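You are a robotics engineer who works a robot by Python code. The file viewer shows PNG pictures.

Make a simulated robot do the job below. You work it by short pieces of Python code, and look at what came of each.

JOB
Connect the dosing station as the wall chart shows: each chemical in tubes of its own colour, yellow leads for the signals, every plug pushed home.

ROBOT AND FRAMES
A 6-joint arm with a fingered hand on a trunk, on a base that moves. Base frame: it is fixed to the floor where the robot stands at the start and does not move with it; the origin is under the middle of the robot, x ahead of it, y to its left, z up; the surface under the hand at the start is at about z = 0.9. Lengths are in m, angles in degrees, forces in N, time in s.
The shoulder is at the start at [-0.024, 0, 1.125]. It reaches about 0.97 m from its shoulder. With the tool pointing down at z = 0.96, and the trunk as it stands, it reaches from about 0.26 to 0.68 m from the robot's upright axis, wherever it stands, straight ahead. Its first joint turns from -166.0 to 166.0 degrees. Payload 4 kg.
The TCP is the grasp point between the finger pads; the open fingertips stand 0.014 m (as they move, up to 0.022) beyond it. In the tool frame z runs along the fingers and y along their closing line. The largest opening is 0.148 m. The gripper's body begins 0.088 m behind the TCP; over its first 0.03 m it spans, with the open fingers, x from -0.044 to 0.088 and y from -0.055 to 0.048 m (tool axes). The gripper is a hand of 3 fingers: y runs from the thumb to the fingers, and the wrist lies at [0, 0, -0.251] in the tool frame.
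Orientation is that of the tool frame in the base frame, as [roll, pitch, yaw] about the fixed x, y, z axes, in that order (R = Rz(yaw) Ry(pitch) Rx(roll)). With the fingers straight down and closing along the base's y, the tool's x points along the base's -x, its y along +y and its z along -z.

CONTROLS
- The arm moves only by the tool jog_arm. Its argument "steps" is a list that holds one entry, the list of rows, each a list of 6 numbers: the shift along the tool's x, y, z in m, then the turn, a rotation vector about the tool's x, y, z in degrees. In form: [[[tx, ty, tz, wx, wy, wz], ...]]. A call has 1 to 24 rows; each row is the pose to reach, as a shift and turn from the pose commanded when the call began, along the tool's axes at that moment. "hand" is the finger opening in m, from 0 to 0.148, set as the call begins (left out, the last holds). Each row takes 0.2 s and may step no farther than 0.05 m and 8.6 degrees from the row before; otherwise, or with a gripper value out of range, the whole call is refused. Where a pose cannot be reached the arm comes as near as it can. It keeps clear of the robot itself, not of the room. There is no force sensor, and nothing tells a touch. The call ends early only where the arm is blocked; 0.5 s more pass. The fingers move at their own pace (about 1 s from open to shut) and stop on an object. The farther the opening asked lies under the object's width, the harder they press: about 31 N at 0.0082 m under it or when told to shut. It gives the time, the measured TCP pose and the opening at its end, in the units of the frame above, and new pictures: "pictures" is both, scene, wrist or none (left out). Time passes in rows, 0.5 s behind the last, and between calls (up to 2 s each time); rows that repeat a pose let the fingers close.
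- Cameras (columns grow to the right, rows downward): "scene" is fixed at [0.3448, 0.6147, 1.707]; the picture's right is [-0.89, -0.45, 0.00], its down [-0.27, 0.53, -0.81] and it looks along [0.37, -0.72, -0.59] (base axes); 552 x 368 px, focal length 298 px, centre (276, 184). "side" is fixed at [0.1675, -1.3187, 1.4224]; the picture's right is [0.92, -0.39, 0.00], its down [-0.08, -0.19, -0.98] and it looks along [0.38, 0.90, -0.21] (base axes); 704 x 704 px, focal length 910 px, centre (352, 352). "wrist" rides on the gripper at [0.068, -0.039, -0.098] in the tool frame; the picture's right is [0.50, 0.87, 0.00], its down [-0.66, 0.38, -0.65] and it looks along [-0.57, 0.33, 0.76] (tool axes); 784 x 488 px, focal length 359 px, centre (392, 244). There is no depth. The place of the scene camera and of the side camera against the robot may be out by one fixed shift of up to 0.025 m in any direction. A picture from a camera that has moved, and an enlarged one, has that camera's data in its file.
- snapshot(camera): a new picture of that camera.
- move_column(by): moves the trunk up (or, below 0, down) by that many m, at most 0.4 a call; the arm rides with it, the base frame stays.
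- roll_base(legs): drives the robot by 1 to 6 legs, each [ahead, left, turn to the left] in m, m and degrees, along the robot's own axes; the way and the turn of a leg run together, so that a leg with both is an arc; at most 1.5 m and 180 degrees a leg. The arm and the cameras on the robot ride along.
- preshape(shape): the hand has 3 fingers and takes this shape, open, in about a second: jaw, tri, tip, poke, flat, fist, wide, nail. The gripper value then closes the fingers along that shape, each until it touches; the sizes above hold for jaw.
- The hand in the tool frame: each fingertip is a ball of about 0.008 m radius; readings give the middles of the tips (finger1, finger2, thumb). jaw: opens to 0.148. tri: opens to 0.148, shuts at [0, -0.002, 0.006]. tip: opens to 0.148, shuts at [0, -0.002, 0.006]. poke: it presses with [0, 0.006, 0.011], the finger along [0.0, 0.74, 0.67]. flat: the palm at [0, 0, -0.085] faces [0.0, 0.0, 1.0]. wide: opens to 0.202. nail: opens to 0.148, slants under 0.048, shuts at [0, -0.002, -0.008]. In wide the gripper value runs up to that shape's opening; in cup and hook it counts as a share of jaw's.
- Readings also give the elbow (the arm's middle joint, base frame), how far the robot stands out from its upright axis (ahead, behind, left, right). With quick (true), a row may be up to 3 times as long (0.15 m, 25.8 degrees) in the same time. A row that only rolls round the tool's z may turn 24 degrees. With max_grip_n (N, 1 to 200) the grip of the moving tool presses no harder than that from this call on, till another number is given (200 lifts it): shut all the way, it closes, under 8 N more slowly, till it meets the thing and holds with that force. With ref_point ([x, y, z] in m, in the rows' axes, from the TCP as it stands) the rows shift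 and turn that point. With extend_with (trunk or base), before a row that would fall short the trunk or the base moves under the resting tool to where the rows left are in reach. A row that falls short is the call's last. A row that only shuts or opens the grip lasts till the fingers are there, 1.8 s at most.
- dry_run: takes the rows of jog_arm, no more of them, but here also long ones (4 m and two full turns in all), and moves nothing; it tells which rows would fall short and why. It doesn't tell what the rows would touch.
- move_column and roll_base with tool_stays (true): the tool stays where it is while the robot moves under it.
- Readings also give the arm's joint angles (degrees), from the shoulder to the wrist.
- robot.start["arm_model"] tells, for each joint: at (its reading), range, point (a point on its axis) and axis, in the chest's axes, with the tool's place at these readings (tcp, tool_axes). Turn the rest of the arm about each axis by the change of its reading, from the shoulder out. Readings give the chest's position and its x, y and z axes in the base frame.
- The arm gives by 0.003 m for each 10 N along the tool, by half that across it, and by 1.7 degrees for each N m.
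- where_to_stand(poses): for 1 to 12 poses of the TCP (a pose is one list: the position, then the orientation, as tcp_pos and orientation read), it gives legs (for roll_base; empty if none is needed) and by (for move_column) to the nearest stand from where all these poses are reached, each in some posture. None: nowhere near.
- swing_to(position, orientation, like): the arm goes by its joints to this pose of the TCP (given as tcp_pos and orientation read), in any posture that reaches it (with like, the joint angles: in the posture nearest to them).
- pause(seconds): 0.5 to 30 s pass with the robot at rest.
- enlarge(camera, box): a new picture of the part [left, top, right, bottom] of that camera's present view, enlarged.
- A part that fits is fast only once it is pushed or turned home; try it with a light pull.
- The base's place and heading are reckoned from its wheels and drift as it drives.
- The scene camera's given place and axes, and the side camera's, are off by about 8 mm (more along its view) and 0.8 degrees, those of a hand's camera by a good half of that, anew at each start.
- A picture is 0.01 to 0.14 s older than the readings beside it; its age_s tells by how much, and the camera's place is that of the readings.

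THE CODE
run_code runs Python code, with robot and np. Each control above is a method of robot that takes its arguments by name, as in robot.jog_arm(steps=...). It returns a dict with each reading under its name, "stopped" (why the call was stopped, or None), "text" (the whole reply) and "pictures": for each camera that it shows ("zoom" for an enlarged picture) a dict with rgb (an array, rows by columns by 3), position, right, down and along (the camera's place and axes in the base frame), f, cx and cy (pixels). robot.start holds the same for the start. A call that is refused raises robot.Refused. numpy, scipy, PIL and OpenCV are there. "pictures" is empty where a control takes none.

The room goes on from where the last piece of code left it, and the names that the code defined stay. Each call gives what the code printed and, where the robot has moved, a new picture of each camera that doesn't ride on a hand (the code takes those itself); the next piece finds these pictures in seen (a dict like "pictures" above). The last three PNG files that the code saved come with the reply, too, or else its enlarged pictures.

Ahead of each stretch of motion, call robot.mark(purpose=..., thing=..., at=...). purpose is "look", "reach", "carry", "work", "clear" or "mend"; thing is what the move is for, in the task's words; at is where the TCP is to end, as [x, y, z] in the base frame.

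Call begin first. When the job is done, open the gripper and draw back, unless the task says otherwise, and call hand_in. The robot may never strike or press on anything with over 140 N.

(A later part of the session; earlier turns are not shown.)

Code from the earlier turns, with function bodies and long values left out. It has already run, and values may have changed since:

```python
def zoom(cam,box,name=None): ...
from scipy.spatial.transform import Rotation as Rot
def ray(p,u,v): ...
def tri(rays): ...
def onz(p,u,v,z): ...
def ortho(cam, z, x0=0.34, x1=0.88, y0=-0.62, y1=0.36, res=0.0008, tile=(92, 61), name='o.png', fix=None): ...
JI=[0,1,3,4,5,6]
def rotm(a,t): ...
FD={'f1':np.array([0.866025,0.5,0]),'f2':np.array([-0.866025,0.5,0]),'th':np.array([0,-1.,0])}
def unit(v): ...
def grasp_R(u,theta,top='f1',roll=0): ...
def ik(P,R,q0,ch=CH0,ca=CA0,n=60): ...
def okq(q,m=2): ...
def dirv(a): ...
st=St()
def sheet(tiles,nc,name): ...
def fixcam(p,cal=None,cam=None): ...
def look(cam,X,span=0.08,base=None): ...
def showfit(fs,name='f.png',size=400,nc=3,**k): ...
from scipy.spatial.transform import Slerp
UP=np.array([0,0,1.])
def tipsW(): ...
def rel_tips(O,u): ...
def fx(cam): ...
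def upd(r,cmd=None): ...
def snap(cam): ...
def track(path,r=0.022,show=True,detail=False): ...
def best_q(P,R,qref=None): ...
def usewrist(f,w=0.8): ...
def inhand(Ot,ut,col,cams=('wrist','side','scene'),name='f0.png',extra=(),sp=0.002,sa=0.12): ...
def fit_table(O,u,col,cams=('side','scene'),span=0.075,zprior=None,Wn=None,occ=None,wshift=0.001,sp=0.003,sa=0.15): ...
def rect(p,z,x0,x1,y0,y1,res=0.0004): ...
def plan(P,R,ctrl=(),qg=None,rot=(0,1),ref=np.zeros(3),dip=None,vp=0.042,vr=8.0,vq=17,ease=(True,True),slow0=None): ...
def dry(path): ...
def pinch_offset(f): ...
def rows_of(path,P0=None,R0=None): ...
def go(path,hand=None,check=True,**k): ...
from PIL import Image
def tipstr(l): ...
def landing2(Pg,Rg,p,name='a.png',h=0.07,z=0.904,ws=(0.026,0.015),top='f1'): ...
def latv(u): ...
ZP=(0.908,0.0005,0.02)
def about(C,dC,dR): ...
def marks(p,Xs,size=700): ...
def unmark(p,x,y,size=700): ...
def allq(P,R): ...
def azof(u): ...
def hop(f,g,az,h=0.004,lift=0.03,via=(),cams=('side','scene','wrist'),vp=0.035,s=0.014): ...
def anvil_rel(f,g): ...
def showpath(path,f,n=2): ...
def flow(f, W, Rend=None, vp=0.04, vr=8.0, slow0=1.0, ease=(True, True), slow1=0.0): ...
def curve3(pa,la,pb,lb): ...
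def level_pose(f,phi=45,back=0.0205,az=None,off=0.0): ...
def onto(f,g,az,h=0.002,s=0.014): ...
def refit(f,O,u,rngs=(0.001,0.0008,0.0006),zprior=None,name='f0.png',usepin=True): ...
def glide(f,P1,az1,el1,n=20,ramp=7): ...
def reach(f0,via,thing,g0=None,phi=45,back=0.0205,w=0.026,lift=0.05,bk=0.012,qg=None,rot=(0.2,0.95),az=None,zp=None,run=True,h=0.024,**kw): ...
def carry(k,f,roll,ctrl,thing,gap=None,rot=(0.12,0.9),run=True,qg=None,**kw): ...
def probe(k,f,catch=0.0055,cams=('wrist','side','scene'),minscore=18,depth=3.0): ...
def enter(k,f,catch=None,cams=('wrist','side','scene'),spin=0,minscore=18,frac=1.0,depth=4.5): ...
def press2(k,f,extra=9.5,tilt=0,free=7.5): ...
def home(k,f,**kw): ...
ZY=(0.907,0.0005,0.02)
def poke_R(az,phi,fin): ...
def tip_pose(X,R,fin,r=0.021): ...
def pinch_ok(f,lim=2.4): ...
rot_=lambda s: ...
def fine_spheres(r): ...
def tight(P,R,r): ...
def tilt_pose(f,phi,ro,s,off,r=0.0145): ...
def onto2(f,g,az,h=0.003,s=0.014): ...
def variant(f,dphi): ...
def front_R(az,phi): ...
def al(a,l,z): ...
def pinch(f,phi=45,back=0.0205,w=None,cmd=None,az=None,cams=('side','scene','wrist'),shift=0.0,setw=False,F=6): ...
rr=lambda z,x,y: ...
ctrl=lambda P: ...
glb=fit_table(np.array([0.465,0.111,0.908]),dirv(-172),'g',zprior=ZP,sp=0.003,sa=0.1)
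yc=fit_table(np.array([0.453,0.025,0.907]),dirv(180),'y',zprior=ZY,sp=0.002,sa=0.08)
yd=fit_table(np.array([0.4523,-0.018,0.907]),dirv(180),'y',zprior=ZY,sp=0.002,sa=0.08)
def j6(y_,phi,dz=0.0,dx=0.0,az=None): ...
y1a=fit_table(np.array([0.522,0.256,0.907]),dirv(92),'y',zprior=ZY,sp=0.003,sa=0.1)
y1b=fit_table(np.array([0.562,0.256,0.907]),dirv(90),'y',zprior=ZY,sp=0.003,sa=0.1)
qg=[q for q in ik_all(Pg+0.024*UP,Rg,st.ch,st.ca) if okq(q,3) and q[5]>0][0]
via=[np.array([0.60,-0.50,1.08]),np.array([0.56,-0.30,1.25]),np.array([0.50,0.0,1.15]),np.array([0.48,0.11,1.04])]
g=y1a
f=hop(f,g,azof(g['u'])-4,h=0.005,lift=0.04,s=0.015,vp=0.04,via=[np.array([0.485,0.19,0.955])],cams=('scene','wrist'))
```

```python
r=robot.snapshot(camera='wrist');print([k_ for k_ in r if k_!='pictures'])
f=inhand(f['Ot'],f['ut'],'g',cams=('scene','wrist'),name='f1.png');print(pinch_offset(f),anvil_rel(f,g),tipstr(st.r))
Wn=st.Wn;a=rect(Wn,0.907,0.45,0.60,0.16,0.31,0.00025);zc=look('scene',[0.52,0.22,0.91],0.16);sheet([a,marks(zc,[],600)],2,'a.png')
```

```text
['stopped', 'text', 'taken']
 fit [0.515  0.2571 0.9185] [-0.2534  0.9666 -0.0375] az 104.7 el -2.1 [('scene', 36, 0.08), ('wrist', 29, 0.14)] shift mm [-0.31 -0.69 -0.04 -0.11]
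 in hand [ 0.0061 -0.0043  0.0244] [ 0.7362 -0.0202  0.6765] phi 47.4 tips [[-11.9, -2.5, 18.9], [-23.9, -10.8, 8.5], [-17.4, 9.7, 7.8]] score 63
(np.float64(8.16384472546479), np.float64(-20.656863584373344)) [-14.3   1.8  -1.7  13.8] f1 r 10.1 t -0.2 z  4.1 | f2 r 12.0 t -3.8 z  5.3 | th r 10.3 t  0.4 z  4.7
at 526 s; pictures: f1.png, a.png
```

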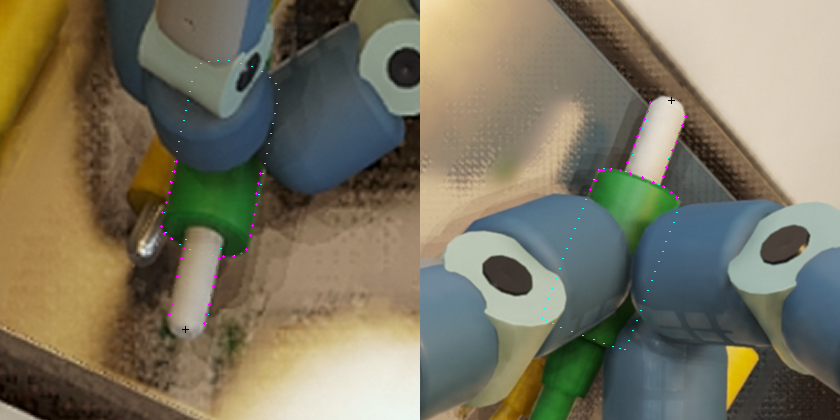

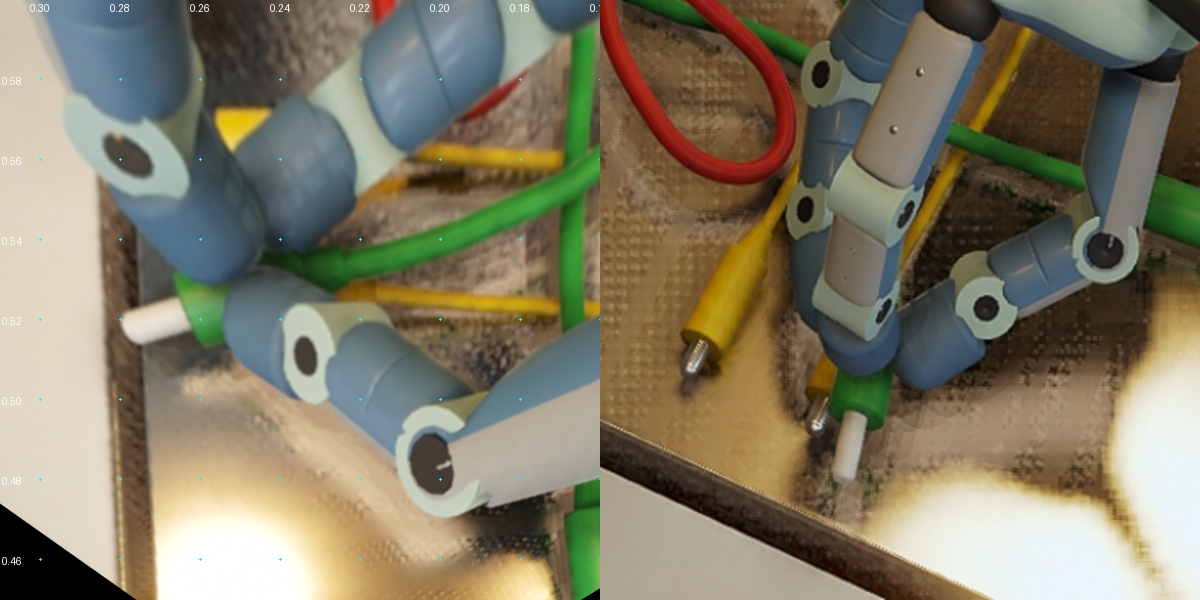

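```python
def settle(Ct,az,phi,w,cmd,col,r=0.014,s=0.0195,ss=(0.18,0.42,0.68,0.9,1.0),cams=('scene','wrist'),off=0.0068):
    R1=grasp_R(dirv(az),90-phi,'f1');c=-0.5*r*FD['f1']+np.array([0,0,0.0055]);C0=st.P+st.R@c;sl=Slerp([0,1],Rot.from_matrix([st.R,R1]));path=[]
    for a in ss:
        R=sl(a).as_matrix();C=C0+(Ct-C0)*np.array([min(1,2*a),min(1,2*a),a]);path.append((C-R@c,R))
    st.planq=None;qs,bad,worst=track(path,r=w/2+0.008);assert not bad
    r_=robot.jog_arm(steps=[rows_of(path)],hand=w,max_grip_n=4);upd(r_);print(tipstr(r_),np.round(tipsW(),4))
    d=Ct-(st.P+st.R@c);print('corr',np.round(d*1e3,1));d=np.clip(d,-0.0015,0.0015)
    go([(st.P+a*d,st.R) for a in (0.7,1.0)],hand=cmd,max_grip_n=6);print(tipstr(st.r),np.round(tipsW()[:,2],4))
    O=Ct+s*dirv(az)+off*UP
    f=inhand(st.R.T@(O-st.P),st.R.T@dirv(az),col,cams=cams,name='f1.png');print(pinch_offset(f));return f
robot.mark(purpose='mend',thing='green tube plug: take it again on the yellow plug',at=list(map(float,st.P-0.012*UP)))
f=settle(np.array([0.5213,0.2375,0.9135]),98,23,0.021,0.0115,'g');print(anvil_rel(f,g))
```

```text
rows 5 q end [-15.  48.  96.  83.  65. -89.] min|J6| 40 bad [] clear {'table': (0.0017, 'f2tip', 4)}
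f1 r 18.7 t -0.5 z  6.7 | f2 r 14.7 t -6.2 z  3.9 | th r 18.4 t  0.2 z  6.4 [[0.5203 0.2466 0.9392]
 [0.5381 0.2384 0.9216]
 [0.5068 0.2334 0.9137]]
corr [-1.3  1.8 -2.6]
 t 527.7 tcp [0.5221 0.2356 0.922 ] err mm [ 0.6  0.7 -1.3] deg 0.15 w 0.0166 q [-14.8  48.1  96.2  83.4  64.9 -89.5]
f1 r  9.9 t -0.8 z  2.7 | f2 r  7.8 t -5.9 z  1.8 | th r 13.4 t -0.1 z  4.5 [0.93   0.9225 0.9138]
 fit [0.511  0.2626 0.9162] [-0.4392  0.8839 -0.1606] az 116.4 el -9.2 [('scene', 42, 0.14), ('wrist', 6, 0.04)] shift mm [-0.06 -0.04 -0.01 -0.  ]
 in hand [ 0.0087 -0.0033  0.0283] [ 0.3488 -0.1583  0.9237] phi 22.5 tips [[-24.7, 0.9, 9.9], [-30.8, -7.8, 1.3], [-23.4, 12.5, -6.3]] score 31
(np.float64(-5.581342932159791), np.float64(-27.75222006723152))
[-12.8  -0.9  -0.3  25.5]
at 528 s; pictures: scene, side, f1.png
```

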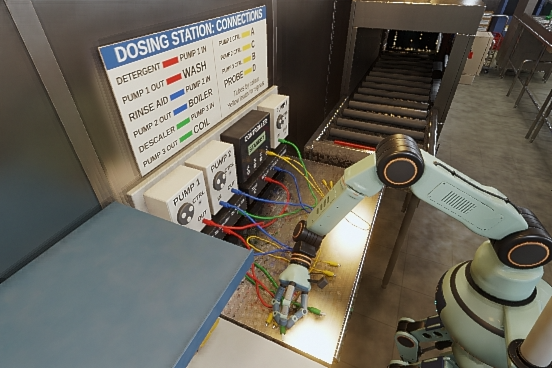

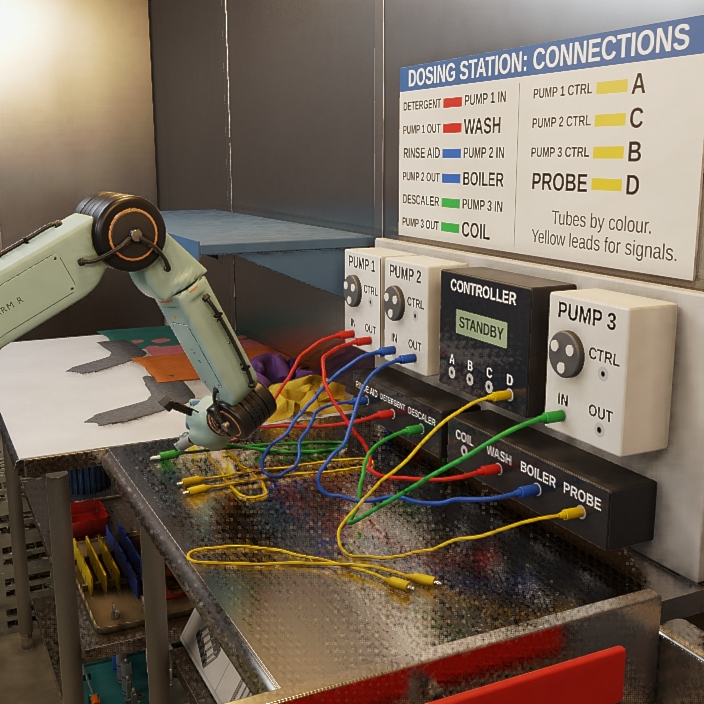

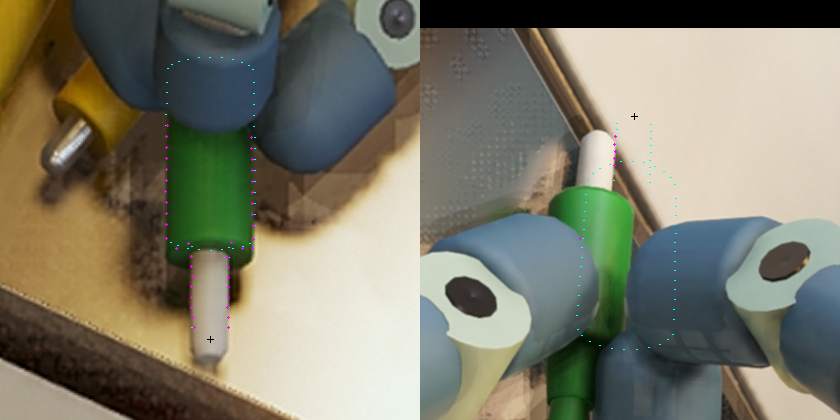

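```python
Wn=snap('wrist');Image.fromarray(Wn['rgb']).save('c.png')
a=rect(Wn,0.907,0.45,0.60,0.16,0.31,0.00025);zc=look('scene',[0.52,0.22,0.91],0.16);zs=look('side',[0.53,0.2,0.92],0.2);sheet([a,marks(zc,[],600),marks(zs,[],600)],3,'a.png')
_=ortho('scene',0.904,0.38,0.72,-0.08,0.32,0.0005,name='b.png',fix=fx('scene'))
```

```text
at 528 s; pictures: c.png, a.png, b.png
```

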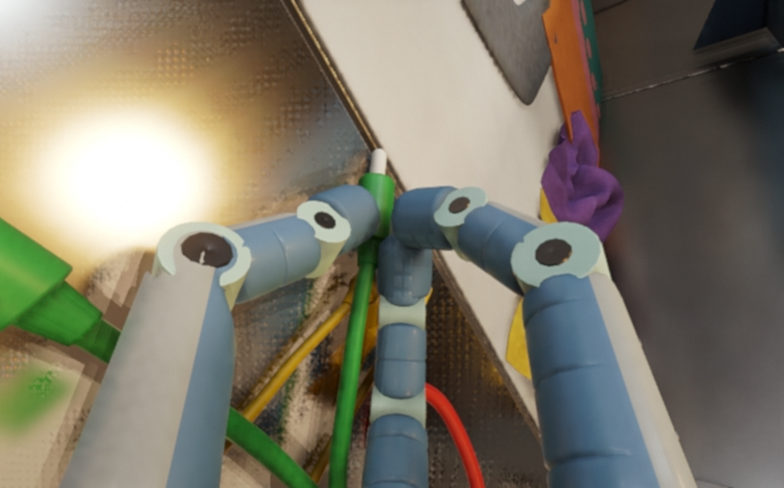

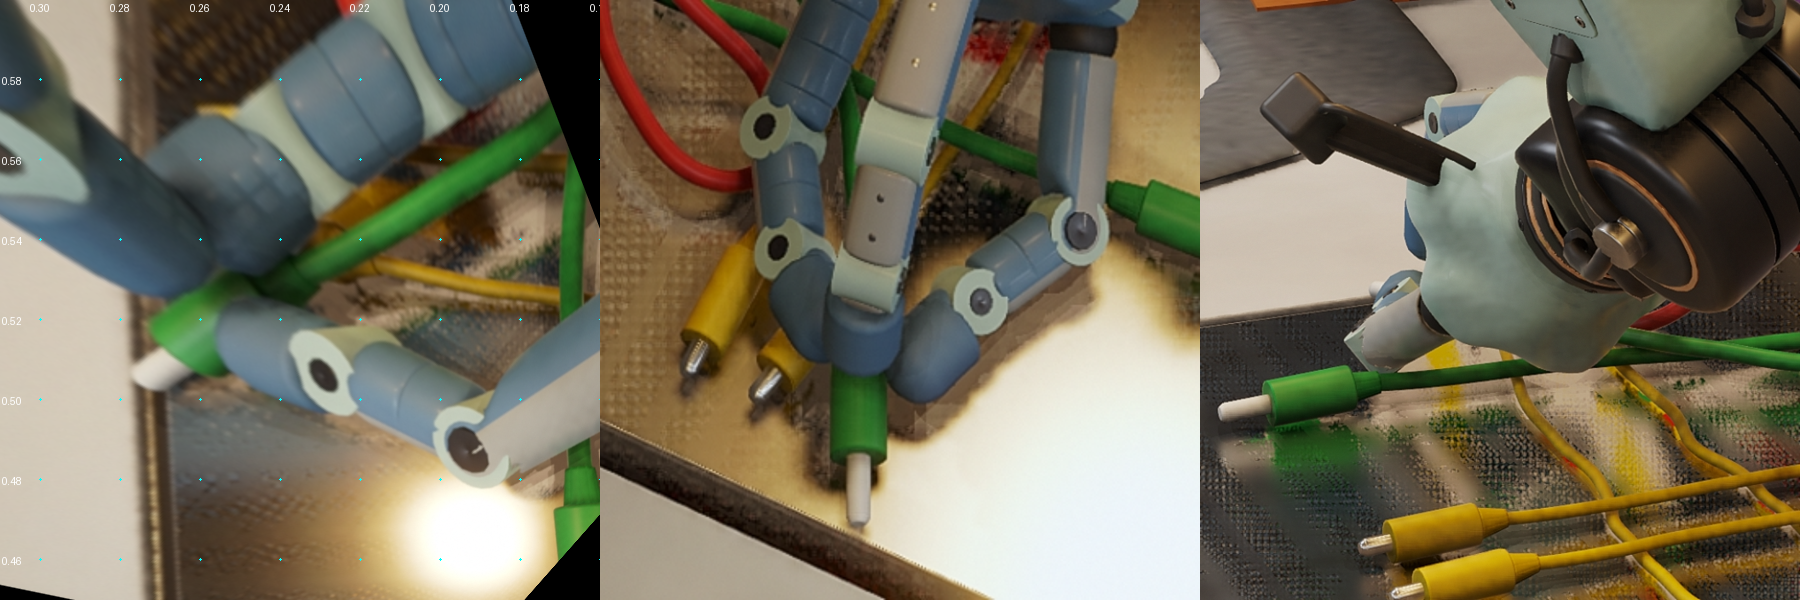

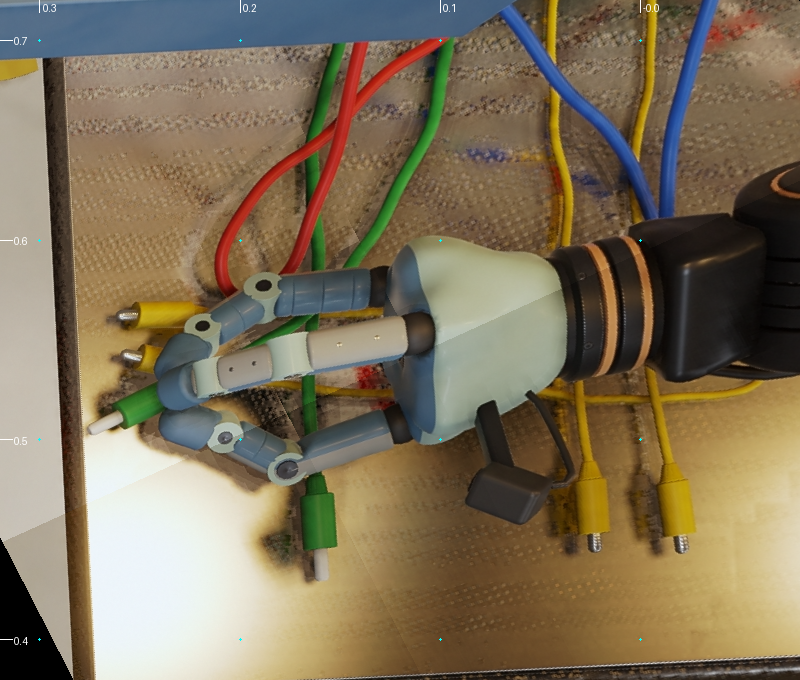

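```python
Wf=fixcam(Wn,cam='wrist') if 'nom' not in Wn else Wn
Xp,e=tri([rr(zc,858-600,525),ray(Wf,379,151)]);Xf,e2=tri([rr(zc,857-600,449),ray(Wf,377,180)]);print(Xp,Xf,e,e2,unit(Xp-Xf),np.linalg.norm(Xp-Xf))
f=fit_table(Xf,unit(Xp-Xf),'g',cams=('scene','wrist'),Wn=Wn,sp=0.0015,sa=0.12,wshift=0.0004)
Xa=onz(zc,*unmark(zc,779-600,367,600),0.907);print(Xa)
y1a=fit_table(Xa,dirv(72),'y',cams=('scene',),zprior=ZY,sp=0.002,sa=0.15)
y1b=fit_table(y1b['O'],y1b['u'],'y',cams=('scene',),zprior=ZY,sp=0.002,sa=0.1)
showfit([f,y1a,y1b],'f0.png',380,4);print(rel_tips(f['O'],f['u']),np.round(tipsW(),4))
```

```text
[0.5048 0.2762 0.9051] [0.5116 0.2611 0.9091] [np.float64(0.0003331547833748082), np.float64(0.0003331547833747572)] [np.float64(0.0007226580770682833), np.float64(0.000722658077068283)] [-0.4031  0.8842 -0.236 ] 0.017041006333506498
 fit [0.5122 0.2603 0.9083] [-0.446   0.888  -0.1122] az 116.7 el -6.4 [('scene', 42, 0.11), ('wrist', 31, 0.12)] shift mm [-0.04 -0.02 -0.02 -0.01]
  score 69
[0.5408 0.2499 0.907 ]
 fit [0.5415 0.2515 0.907 ] [0.2744 0.9616 0.002 ] az 74.1 el 0.1 [('scene', 33, 0.27)] shift mm [ 0. -0.]
  score 20
 fit [0.5602 0.2578 0.907 ] [-0.0762  0.9971 -0.0004] az 94.4 el -0.0 [('scene', 41, 0.27)] shift mm [0. 0.]
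  score 18
[[-22.5, 1.0, 19.4], [-29.0, -7.6, 11.0], [-22.0, 12.6, 3.1]] [[0.5203 0.2418 0.93  ]
 [0.5314 0.2391 0.9225]
 [0.5105 0.2354 0.9138]]
at 528 s; pictures: f0.png
```

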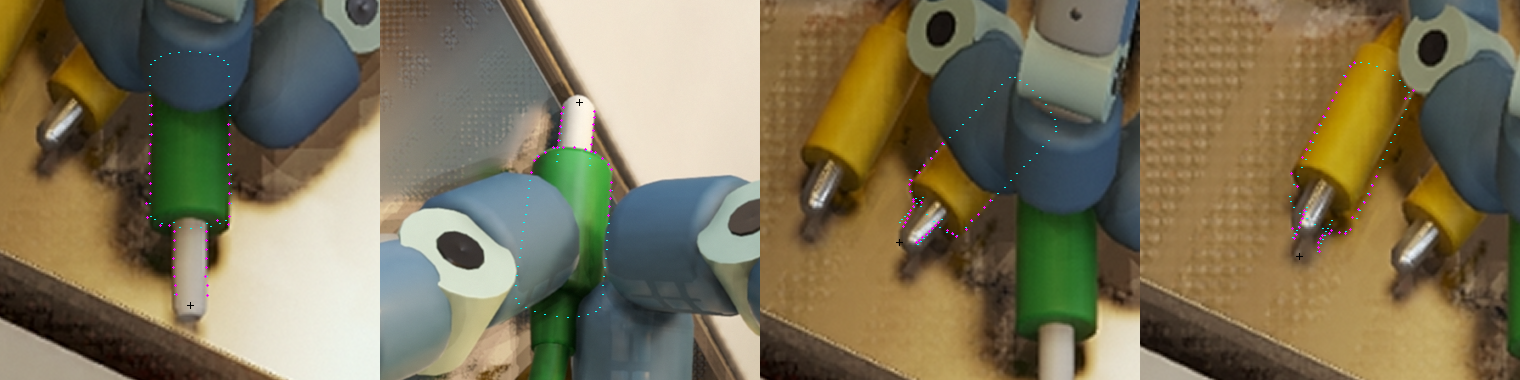

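```python
glb=f
gla=fit_table(np.array([0.446,0.160,0.908]),dirv(180),'g',zprior=ZP,sp=0.003,sa=0.1)
yc=fit_table(yc['O'],yc['u'],'y',zprior=ZY,sp=0.002,sa=0.08)
yd=fit_table(yd['O'],yd['u'],'y',zprior=ZY,sp=0.002,sa=0.08)
showfit([gla,yc,yd],'f0.png',300,6)
print(allq(*level_pose(gla)),allq(*level_pose(gla,40)),st.q[JI])
for ph in (28,29,30,31): print(ph,j6(dict(yc,O=yc['O']+0.019*yc['u']),ph),j6(dict(yd,O=yd['O']+0.019*yd['u']),ph))
```

```text
fit [0.4454 0.1624 0.9079] [-0.9953 -0.0908 -0.0342] az -174.8 el -2.0 [('side', 47, 0.04), ('scene', 56, 0.05)] shift mm [ 0.04 -0.02  0.11  0.06]
  score 81
 fit [0.4532 0.0255 0.9067] [-0.9946 -0.0971 -0.0368] az -174.4 el -2.1 [('side', 50, 0.04), ('scene', 53, 0.06)] shift mm [ 0.05 -0.04  0.13  0.06]
  score 68
 fit [ 0.4524 -0.0175  0.9067] [-0.9857 -0.1649 -0.0349] az -170.5 el -2.0 [('side', 40, 0.04), ('scene', 58, 0.08)] shift mm [ 0.01 -0.03  0.04 -0.02]
  score 65
[[-28, 59, 56, 13, 100, -99]] [[-27, 64, 49, 15, 107, -99]] [-14.8  48.1  96.2  83.4  64.9 -89.5]
28 ([-16, 61, 61, 8, 112, -110], np.float64(0.0)) ([-13, 59, 64, 3, 111, -116], np.float64(0.0))
29 ([-16, 60, 62, 8, 111, -110], np.float64(0.0)) ([-13, 59, 65, 3, 110, -116], np.float64(0.0))
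30 ([-16, 60, 63, 8, 110, -110], np.float64(0.0)) ([-13, 58, 66, 2, 108, -116], np.float64(0.0))
31 ([-16, 59, 64, 8, 109, -111], np.float64(0.0)) ([-13, 57, 67, 2, 107, -116], np.float64(0.0))
at 528 s; pictures: f0.png
```

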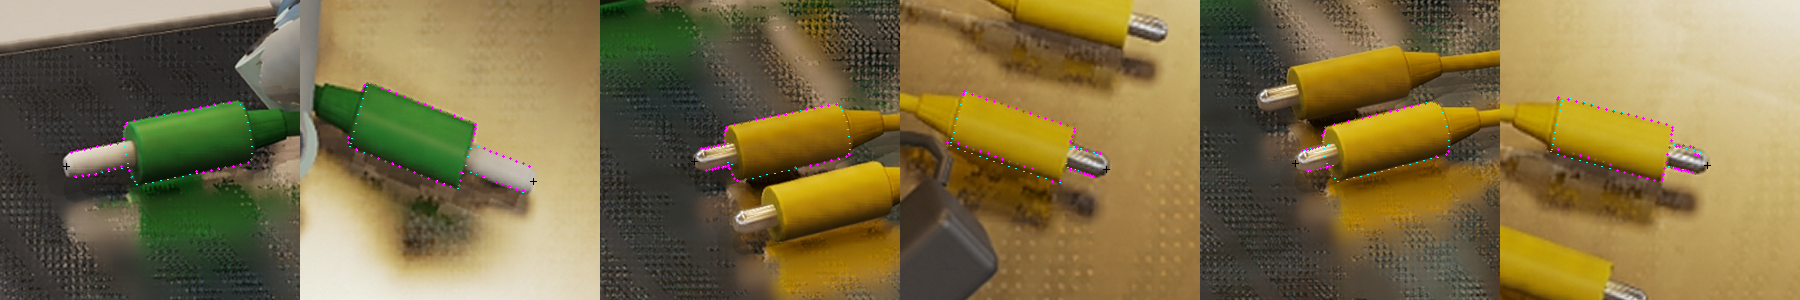

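```python
az=azof(gla['u'])-2;Pg,Rg=level_pose(gla,45,0.0205,az);qg=best_q(Pg+0.024*UP,Rg)
path=plan(Pg+0.024*UP,Rg,ctrl=[st.P+0.06*UP,np.array([0.48,0.19,0.99]),Pg+0.05*UP],qg=qg,rot=(0.1,0.95),slow0=0.6,vr=8.45);qs,bad,worst=track(path);assert not bad
robot.mark(purpose='reach',thing='green tube plug for COIL',at=list(map(float,Pg)))
go(path,hand=0.026,max_grip_n=15);Wn=snap('wrist')
f=fit_table(gla['O'],gla['u'],'g',cams=('side','scene','wrist'),zprior=ZP,Wn=Wn,sp=0.0015,sa=0.06)
g=fit_table(yc['O'],yc['u'],'y',cams=('side','scene'),zprior=ZY,sp=0.001,sa=0.04)
showfit([f,g],'f0.png',380,3);Pg,Rg=level_pose(f,45,0.0205);landing2(Pg,Rg,Wn)
```

```text
rows 14 q end [-27.  56.  57.  14. 101. -97.] min|J6| 65 bad [] clear {'table': (0.0115, 'thtip', 0)}
 t 531.0 tcp [0.4628 0.1645 0.9397] err mm [-1.1  0.4 -1.2] deg 0.24 w 0.0251 q [-27.2  56.7  57.   14.3 101.3 -97.5]
 fit [0.4457 0.1641 0.9078] [-0.9969 -0.0694 -0.036 ] az -176.0 el -2.1 [('side', 40, 0.07), ('scene', 46, 0.07), ('wrist', 42, 0.04)] shift mm [ 0.15  0.    0.03  0.14  1.15 -0.82]
  score 97
 fit [0.4531 0.0255 0.9067] [-0.9936 -0.1076 -0.0357] az -173.8 el -2.0 [('side', 50, 0.05), ('scene', 54, 0.1)] shift mm [ 0.03 -0.03  0.08  0.03]
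  score 65
at 531 s; pictures: scene, side, f0.png, a.png
```

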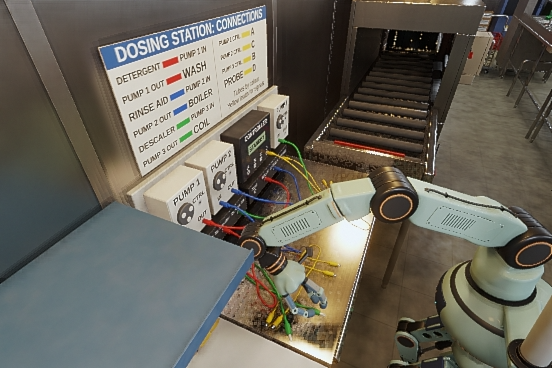

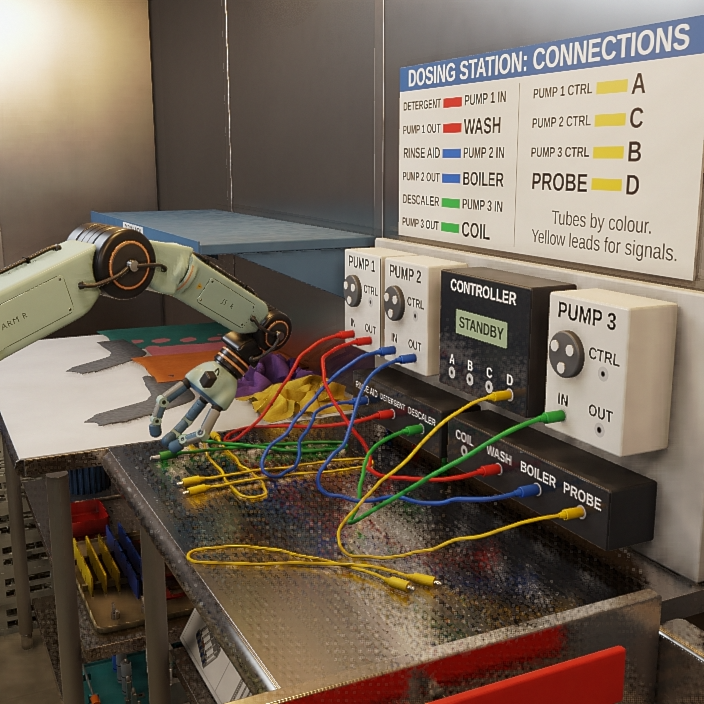

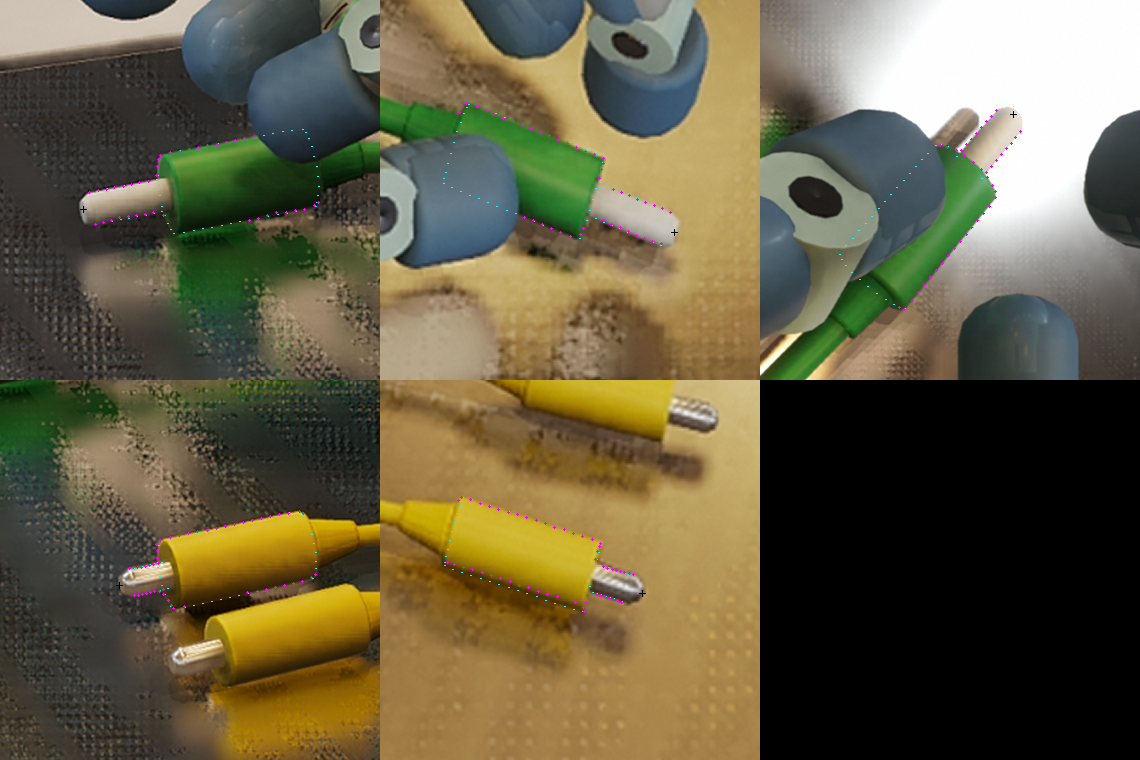

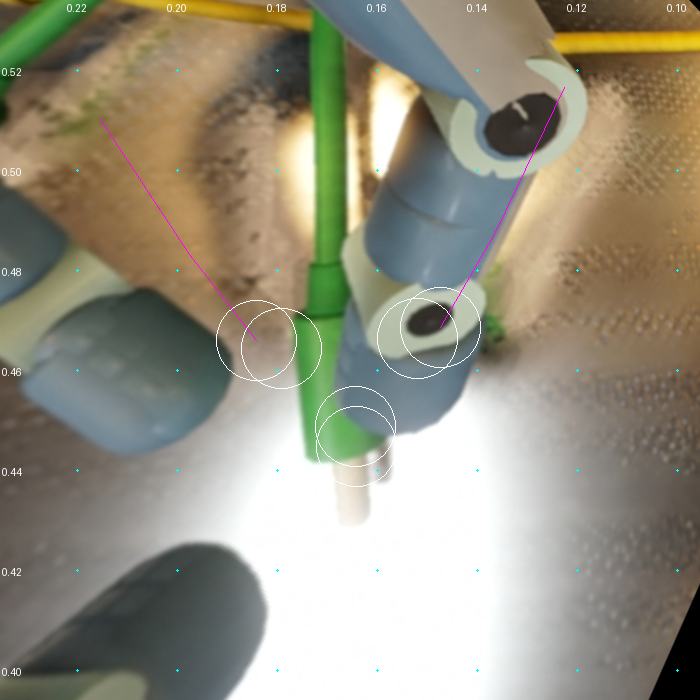

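```python
usewrist(f,0.6)
f=pinch(f,w=0.026,az=azof(f['u'])-1)
if pinch_offset(f)[0]<2.2:
    robot.mark(purpose='carry',thing='green tube plug: rest it on a yellow plug for a deeper grip',at=list(map(float,onto(f,g,azof(g['u']),s=0.005)[0])))
    f=hop(f,g,azof(g['u'])+2,h=0.004,lift=0.028,s=0.005,vp=0.045)
```

```text
t 531.8 tcp [0.4659 0.1659 0.9206] err mm [1.7 0.5 1.1] deg 0.28 w 0.0249 q [-27.1  59.1  55.3  14.2 100.5 -97.7]
  open [[-2.0, -0.4, 23.3], [-24.1, -18.1, -0.0], [-24.1, 17.0, 1.9]]
 t 532.7 tcp [0.466  0.1645 0.9166] err mm [ 0.  -0.8  0.3] deg 0.09 w 0.0186 q [-27.   59.4  55.4  14.1 100.2 -97.9]
f1 r 12.1 t  0.9 z  3.1 | f2 r 16.1 t -1.7 z  5.4 | th r 12.5 t -0.7 z  4.2 [0.923  0.9081 0.9088]
 fit [0.4449 0.1639 0.9078] [-0.995  -0.0956 -0.0294] az -174.5 el -1.7 [('side', 32, 0.07), ('scene', 29, 0.05), ('wrist', 15, 0.05)] shift mm [ 0.05  0.    0.13 -0.01  0.08  0.07]
  score 70
[[-10.8, 0.0, 14.8], [-22.4, -13.4, -0.4], [-22.4, 11.9, 0.3]] (np.float64(-0.043670651271377946), np.float64(-22.406971842743932))
 rows 6 q end [ -16.   48.   76.    6.   93. -111.] min|J6| 93 bad [] clear {'table': (0.0098, 'thtip', 0)}
 t 534.3 tcp [0.4569 0.0257 0.9302] err mm [ 0.   1.2 -2.9] deg 0.23 w 0.0161 q [ -16.4   47.9   76.2    5.9   93.  -110.8]
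f1 r 11.5 t  0.7 z  4.1 | f2 r 16.1 t  0.7 z  6.2 | th r 15.0 t -0.2 z  5.3 [0.9354 0.9197 0.921 ]
 fit [0.4363 0.0234 0.9206] [-0.99   -0.1404  0.0137] az -171.9 el 0.8 [('side', 37, 0.12), ('scene', 31, 0.16), ('wrist', 15, 0.03)] shift mm [ 0.01  0.02 -0.04  0.11  0.   -0.  ]
 in hand [0.0069 0.0037 0.0214] [0.6384 0.3238 0.6983] phi 45.7 tips [[-9.5, -0.5, 14.9], [-22.9, -13.0, -0.6], [-21.8, 13.5, 0.6]] score 75
(np.float64(-0.008551997410125968), np.float64(-22.36135929900938)) anvil rel [-5.4 -0.4 -0.6  1.9]
at 534 s; pictures: scene, side, f0.png, f1.png
```

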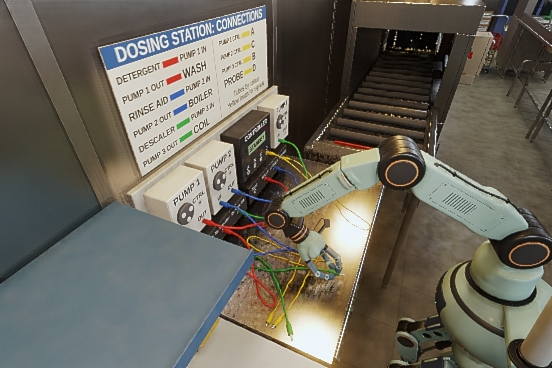

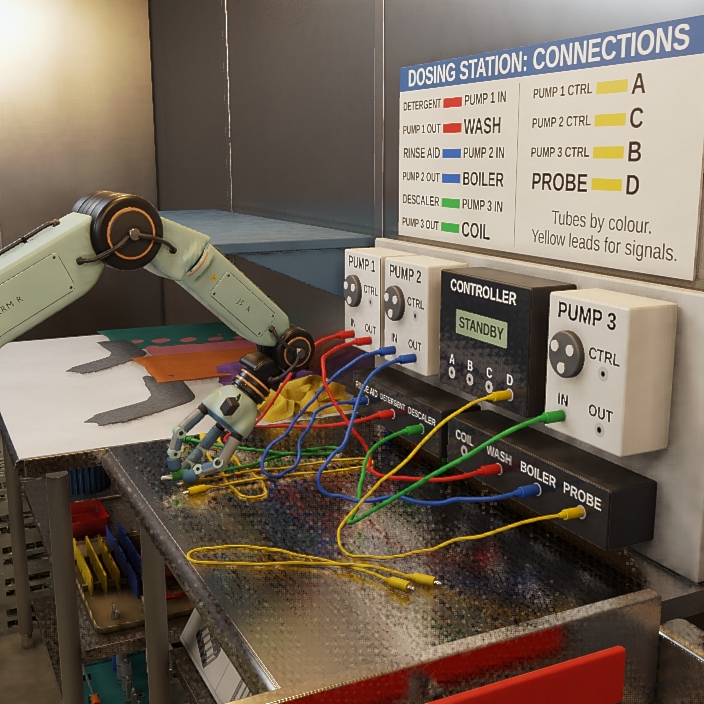

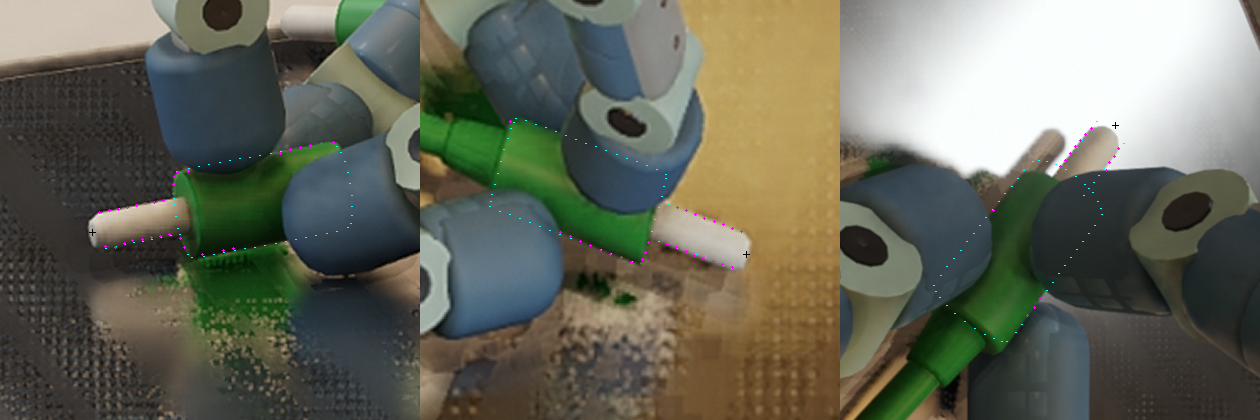

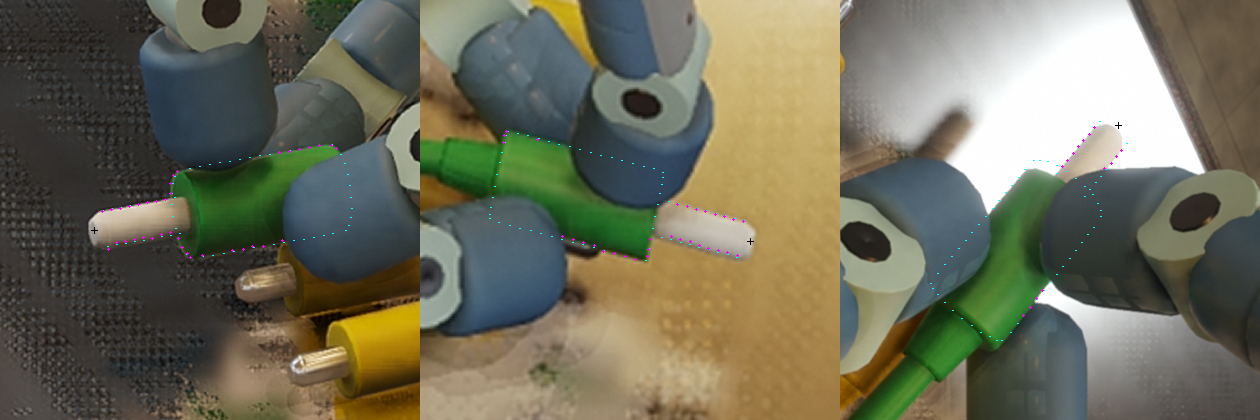

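```python
def deepen(f,g,w=0.016,depth=6.5,dphi=6,cams=('side','scene','wrist'),cmd=0.0115,roll=0,fwd=0.0):
    a=anvil_rel(f,g);T=tipsW();C=(T[1]+T[2])/2;uh=unit([f['u'][0],f['u'][1],0]);lt=latv(uh);lg=latv(g['u'])
    tot=a[2]+pinch_offset(f)[0]+depth-1.0
    rot=lambda s:rotm(uh,np.radians(roll*s))@rotm(lt,-np.radians(dphi*s))
    path=[about(C,1e-3*(-a[1]*lg-tot*s*UP+fwd*s*uh),rot(s)) for s in (0.25,0.55,0.85,1.0)];Rl=path[-1][1]
    q,e=ik(*path[-1],st.q.copy(),st.ch,st.ca,60);print('q end',np.round(q[JI],1));assert okq(q,1.0)
    r=robot.jog_arm(steps=[rows_of(path)],hand=w,max_grip_n=2);print(tipstr(r),r['width'],r['time'])
    r=robot.jog_arm(steps=[[list(map(float,np.r_[Rl.T@(-d*UP),0,0,0])) for d in (0.0003,0.0005)]],hand=cmd,max_grip_n=6);upd(r)
    print(tipstr(st.r),st.r['width'],st.r['time'],np.round(tipsW()[:,2],4))
    O=f['O']-1e-3*(a[1]*lg+a[2]*UP)
    f=inhand(st.R.T@(O-st.P),st.R.T@uh,f['col'],cams=cams,name='f1.png');print(pinch_offset(f),'anvil rel',anvil_rel(f,g));return f
robot.mark(purpose='reach',thing='green tube plug (deeper grip)',at=list(map(float,st.P-0.008*UP)))
f=deepen(f,g,w=0.017,depth=8.6,dphi=16.5,fwd=2.0)
```

```text
q end [ -15.7   61.1   60.1    7.9  112.4 -110.1]
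f1 r 13.9 t  0.9 z  4.0 | f2 r 16.7 t -0.7 z  6.4 | th r 15.0 t -0.2 z  5.3 0.017 535.6
f1 r 13.9 t  0.9 z  4.0 | f2 r 16.0 t -0.3 z  4.6 | th r 13.9 t  0.3 z  4.5 0.0167 536.5 [0.9336 0.9141 0.9154]
 fit [0.4359 0.0206 0.9192] [-0.962  -0.2711 -0.0342] az -164.3 el -2.0 [('side', 31, 0.09), ('scene', 38, 0.13), ('wrist', 26, 0.08)] shift mm [ 0.27  0.2  -0.69  0.37  0.09 -0.12]
 in hand [0.0066 0.0011 0.0202] [0.4654 0.0713 0.8822] phi 28.1 tips [[-11.5, -1.6, 14.0], [-22.8, -12.6, -5.8], [-17.9, 13.1, -4.3]] score 74
(np.float64(-5.073881492418436), np.float64(-20.33063103557161)) anvil rel [-2.4 -0.3 -1.1  9.6]
at 537 s; pictures: scene, side, f1.png
```

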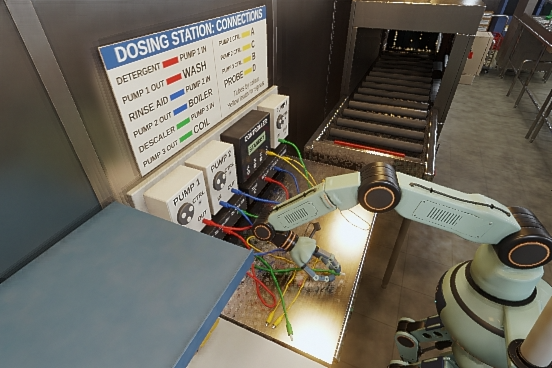

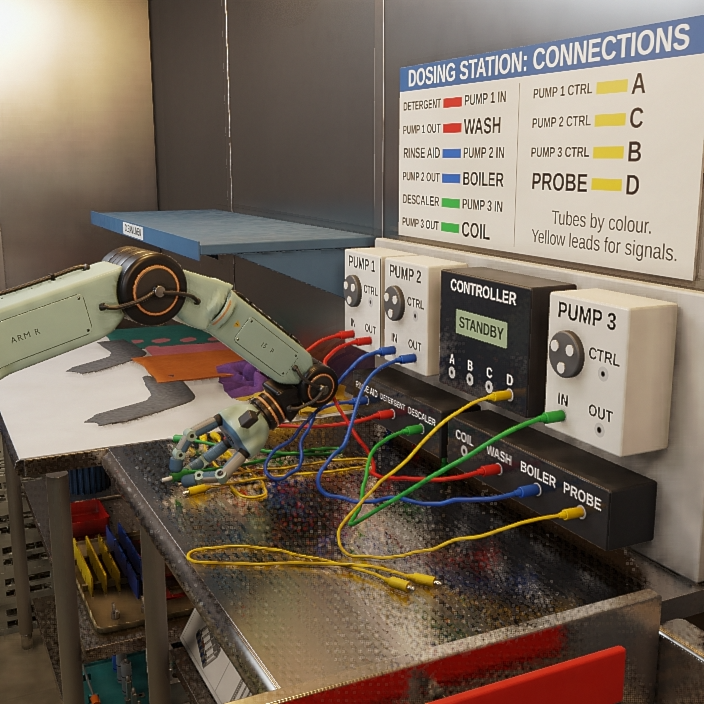

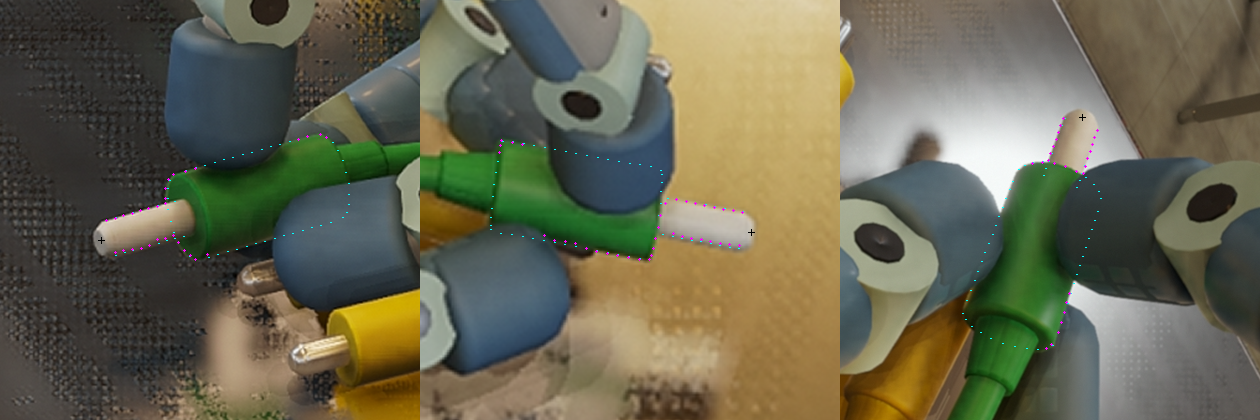

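```python
T=tipsW();C=(T[1]+T[2])/2;uh=unit([f['u'][0],f['u'][1],0])
path=[about(C,1e-3*(-2.9*s*UP+0.5*s*uh),rotm(UP,np.radians(9*s))) for s in (0.45,0.85,1.0)];Rl=path[-1][1]
q,e=ik(*path[-1],st.q.copy(),st.ch,st.ca,60);print('q end',np.round(q[JI],1));assert okq(q,1.0)
r=robot.jog_arm(steps=[rows_of(path)],hand=0.0165,max_grip_n=2);print(tipstr(r),r['width'],r['time'])
r=robot.jog_arm(steps=[[list(map(float,np.r_[Rl.T@(-d*UP),0,0,0])) for d in (0.0003,0.0005)]],hand=0.0115,max_grip_n=6);upd(r)
print(tipstr(st.r),st.r['width'],st.r['time'],np.round(tipsW()[:,2],4))
f=inhand(st.R.T@(f['O']-0.002*UP-st.P),st.R.T@unit(uh-0.12*UP),'g',cams=('side','scene','wrist'),name='f1.png');print(pinch_offset(f),'anvil rel',anvil_rel(f,g))
```

```text
q end [ -18.7   61.8   59.1    1.9  113.2 -114.7]
f1 r 15.4 t  0.3 z  4.3 | f2 r 15.2 t -1.5 z  5.1 | th r 13.0 t -0.8 z  5.4 0.0159 537.6
f1 r 15.4 t -0.6 z  5.1 | f2 r 12.9 t -1.6 z  4.9 | th r 12.2 t  0.7 z  4.9 0.0151 538.2 [0.9317 0.9136 0.9136]
 fit [0.4358 0.0197 0.9159] [-0.9233 -0.3263 -0.2027] az -160.5 el -11.7 [('side', 28, 0.07), ('scene', 34, 0.12), ('wrist', 29, 0.08)] shift mm [ 0.25  0.65 -0.94  0.71  0.18 -0.13]
 in hand [0.0053 0.003  0.0211] [0.288  0.0761 0.9546] phi 17.3 tips [[-12.5, 1.0, 13.6], [-19.6, -10.3, -6.4], [-17.9, 12.5, -6.0]] score 73
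(np.float64(-6.072486549759295), np.float64(-18.74126934381449)) anvil rel [ 0.  -0.3 -1.3 13.3]
at 539 s; pictures: scene, side, f1.png
```

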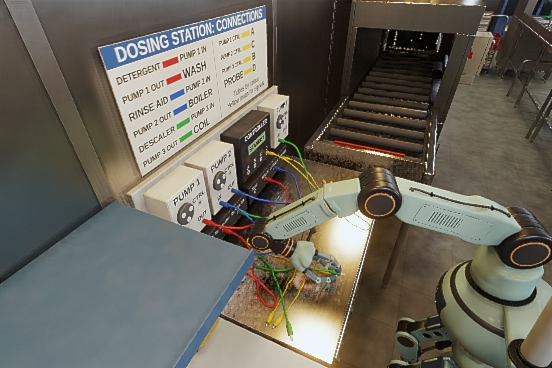

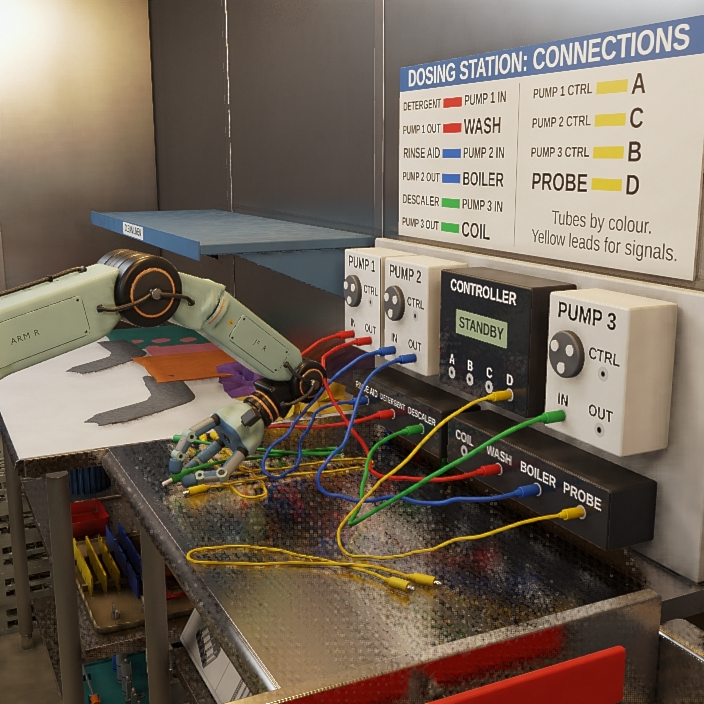

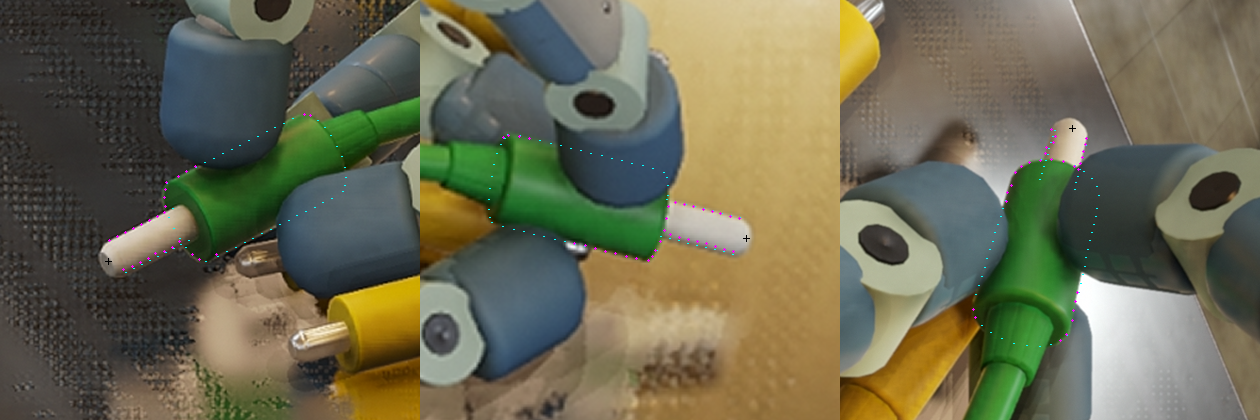

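```python
W=[(0.445,0.03,0.975,192,-13),(0.43,0.045,1.08,165,-12),(0.425,0.075,1.20,130,5),(0.44,0.11,1.32,98,28),(0.47,0.14,1.44,76,46),(0.50,0.16,1.55,66,54)]
path=flow(f,W,slow0=1.0,vp=0.042,vr=8.4);qs,bad,worst=track(path,r=0.014);showpath(path,f);print(max(q[5] for q in qs))
print([np.round(P_-0.251*R_[:,2],2).tolist() for P_,R_ in path[::3]]);print(dry(path[:24]))
```

```text
rows 23 q end [-18.  -5. 110. 140.  74. -60.] min|J6| 74 bad [] clear {'table': (0.0115, 'f2tip', 0), 'tubeP2I': (0.02, 'wrist', 0)}
0 [0.4543 0.026  0.9303] [ -19.   60.   61.    3.  113. -114.] az -161 el -12 f1 up 0.88
2 [0.4424 0.0315 0.9893] [ -17.   51.   68.    9.  113. -106.] az -171 el -13 f1 up 0.86
4 [0.4335 0.0396 1.0495] [-13.  43.  74.  20. 113. -93.] az 173 el -12 f1 up 0.86
6 [0.4276 0.0504 1.1059] [ -9.  35.  80.  30. 112. -79.] az 158 el -10 f1 up 0.87
8 [0.4248 0.0624 1.1548] [ -5.  30.  86.  43. 113. -68.] az 143 el -3 f1 up 0.91
10 [0.4251 0.0761 1.2037] [ -2.  24.  93.  57. 111. -61.] az 129 el 6 f1 up 0.95
12 [0.4291 0.0905 1.2529] [  1.  18. 103.  72. 108. -57.] az 115 el 15 f1 up 0.96
14 [0.4369 0.1054 1.3039] [  1.  11. 112.  88. 105. -55.] az 102 el 25 f1 up 0.96
16 [0.4502 0.1222 1.3649] [ -2.   4. 119. 106.  99. -55.] az 89 el 36 f1 up 0.92
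18 [0.4696 0.1397 1.4384] [ -9.  -2. 121. 125.  90. -57.] az 76 el 46 f1 up 0.85
20 [0.4902 0.1539 1.514 ] [-16.  -5. 115. 137.  79. -60.] az 68 el 52 f1 up 0.79
22 [0.5  0.16 1.55] [-18.  -5. 110. 140.  74. -60.] az 66 el 54 f1 up 0.77
112.95533729231626
[[0.67, 0.08, 1.05], [0.65, 0.03, 1.15], [0.63, -0.04, 1.22], [0.6, -0.1, 1.25], [0.54, -0.14, 1.26], [0.46, -0.13, 1.28], [0.42, -0.07, 1.32], [0.42, -0.03, 1.39]]
True
at 541 s; pictures: scene, side
```

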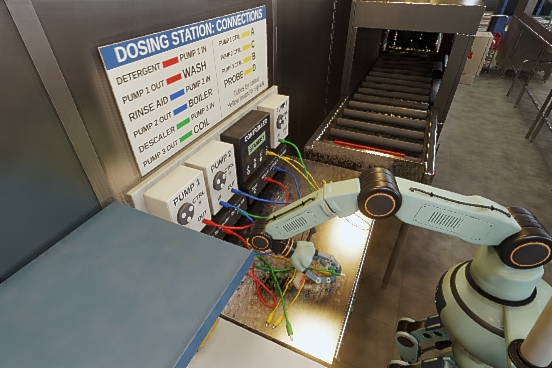

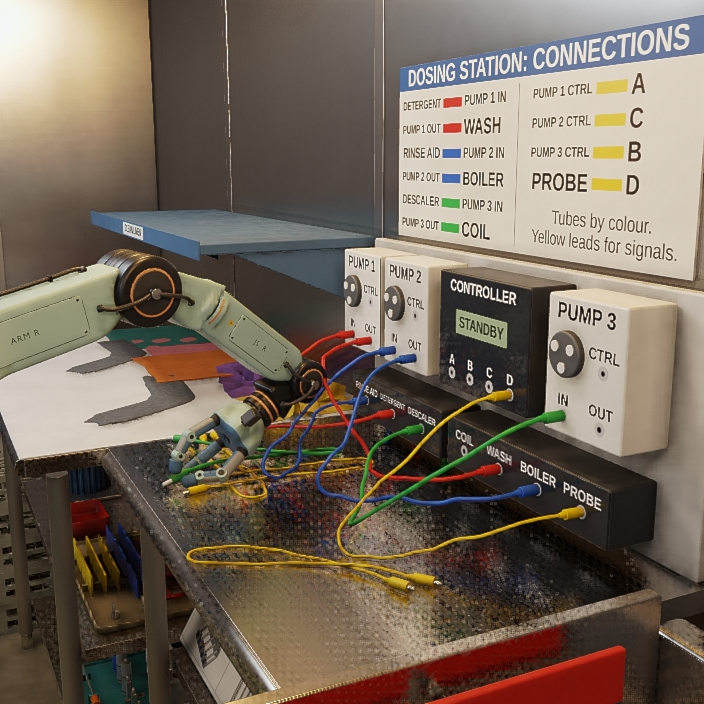

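```python
robot.mark(purpose='carry',thing='green tube for COIL: draw it out from under the red tube',at=[0.50,0.16,1.58])
go(path);print(tipstr(st.r))
z=zoom('side',[130,330,350,540],'a.png')
z=look('scene',[0.55,0.14,0.95],0.36);Image.fromarray(z['rgb']).resize((1104,736)).save('b.png')
```

```text
t 545.8 tcp [0.5048 0.1572 1.5495] err mm [ 4.8 -2.8 -0.5] deg 0.5 w 0.0149 q [-17.   -4.3 109.5 139.4  74.4 -58.7]
f1 r 15.4 t -0.6 z  5.1 | f2 r 13.5 t  0.0 z  5.1 | th r 13.5 t -0.4 z  5.3
at 546 s; pictures: scene, side, a.png, b.png
```

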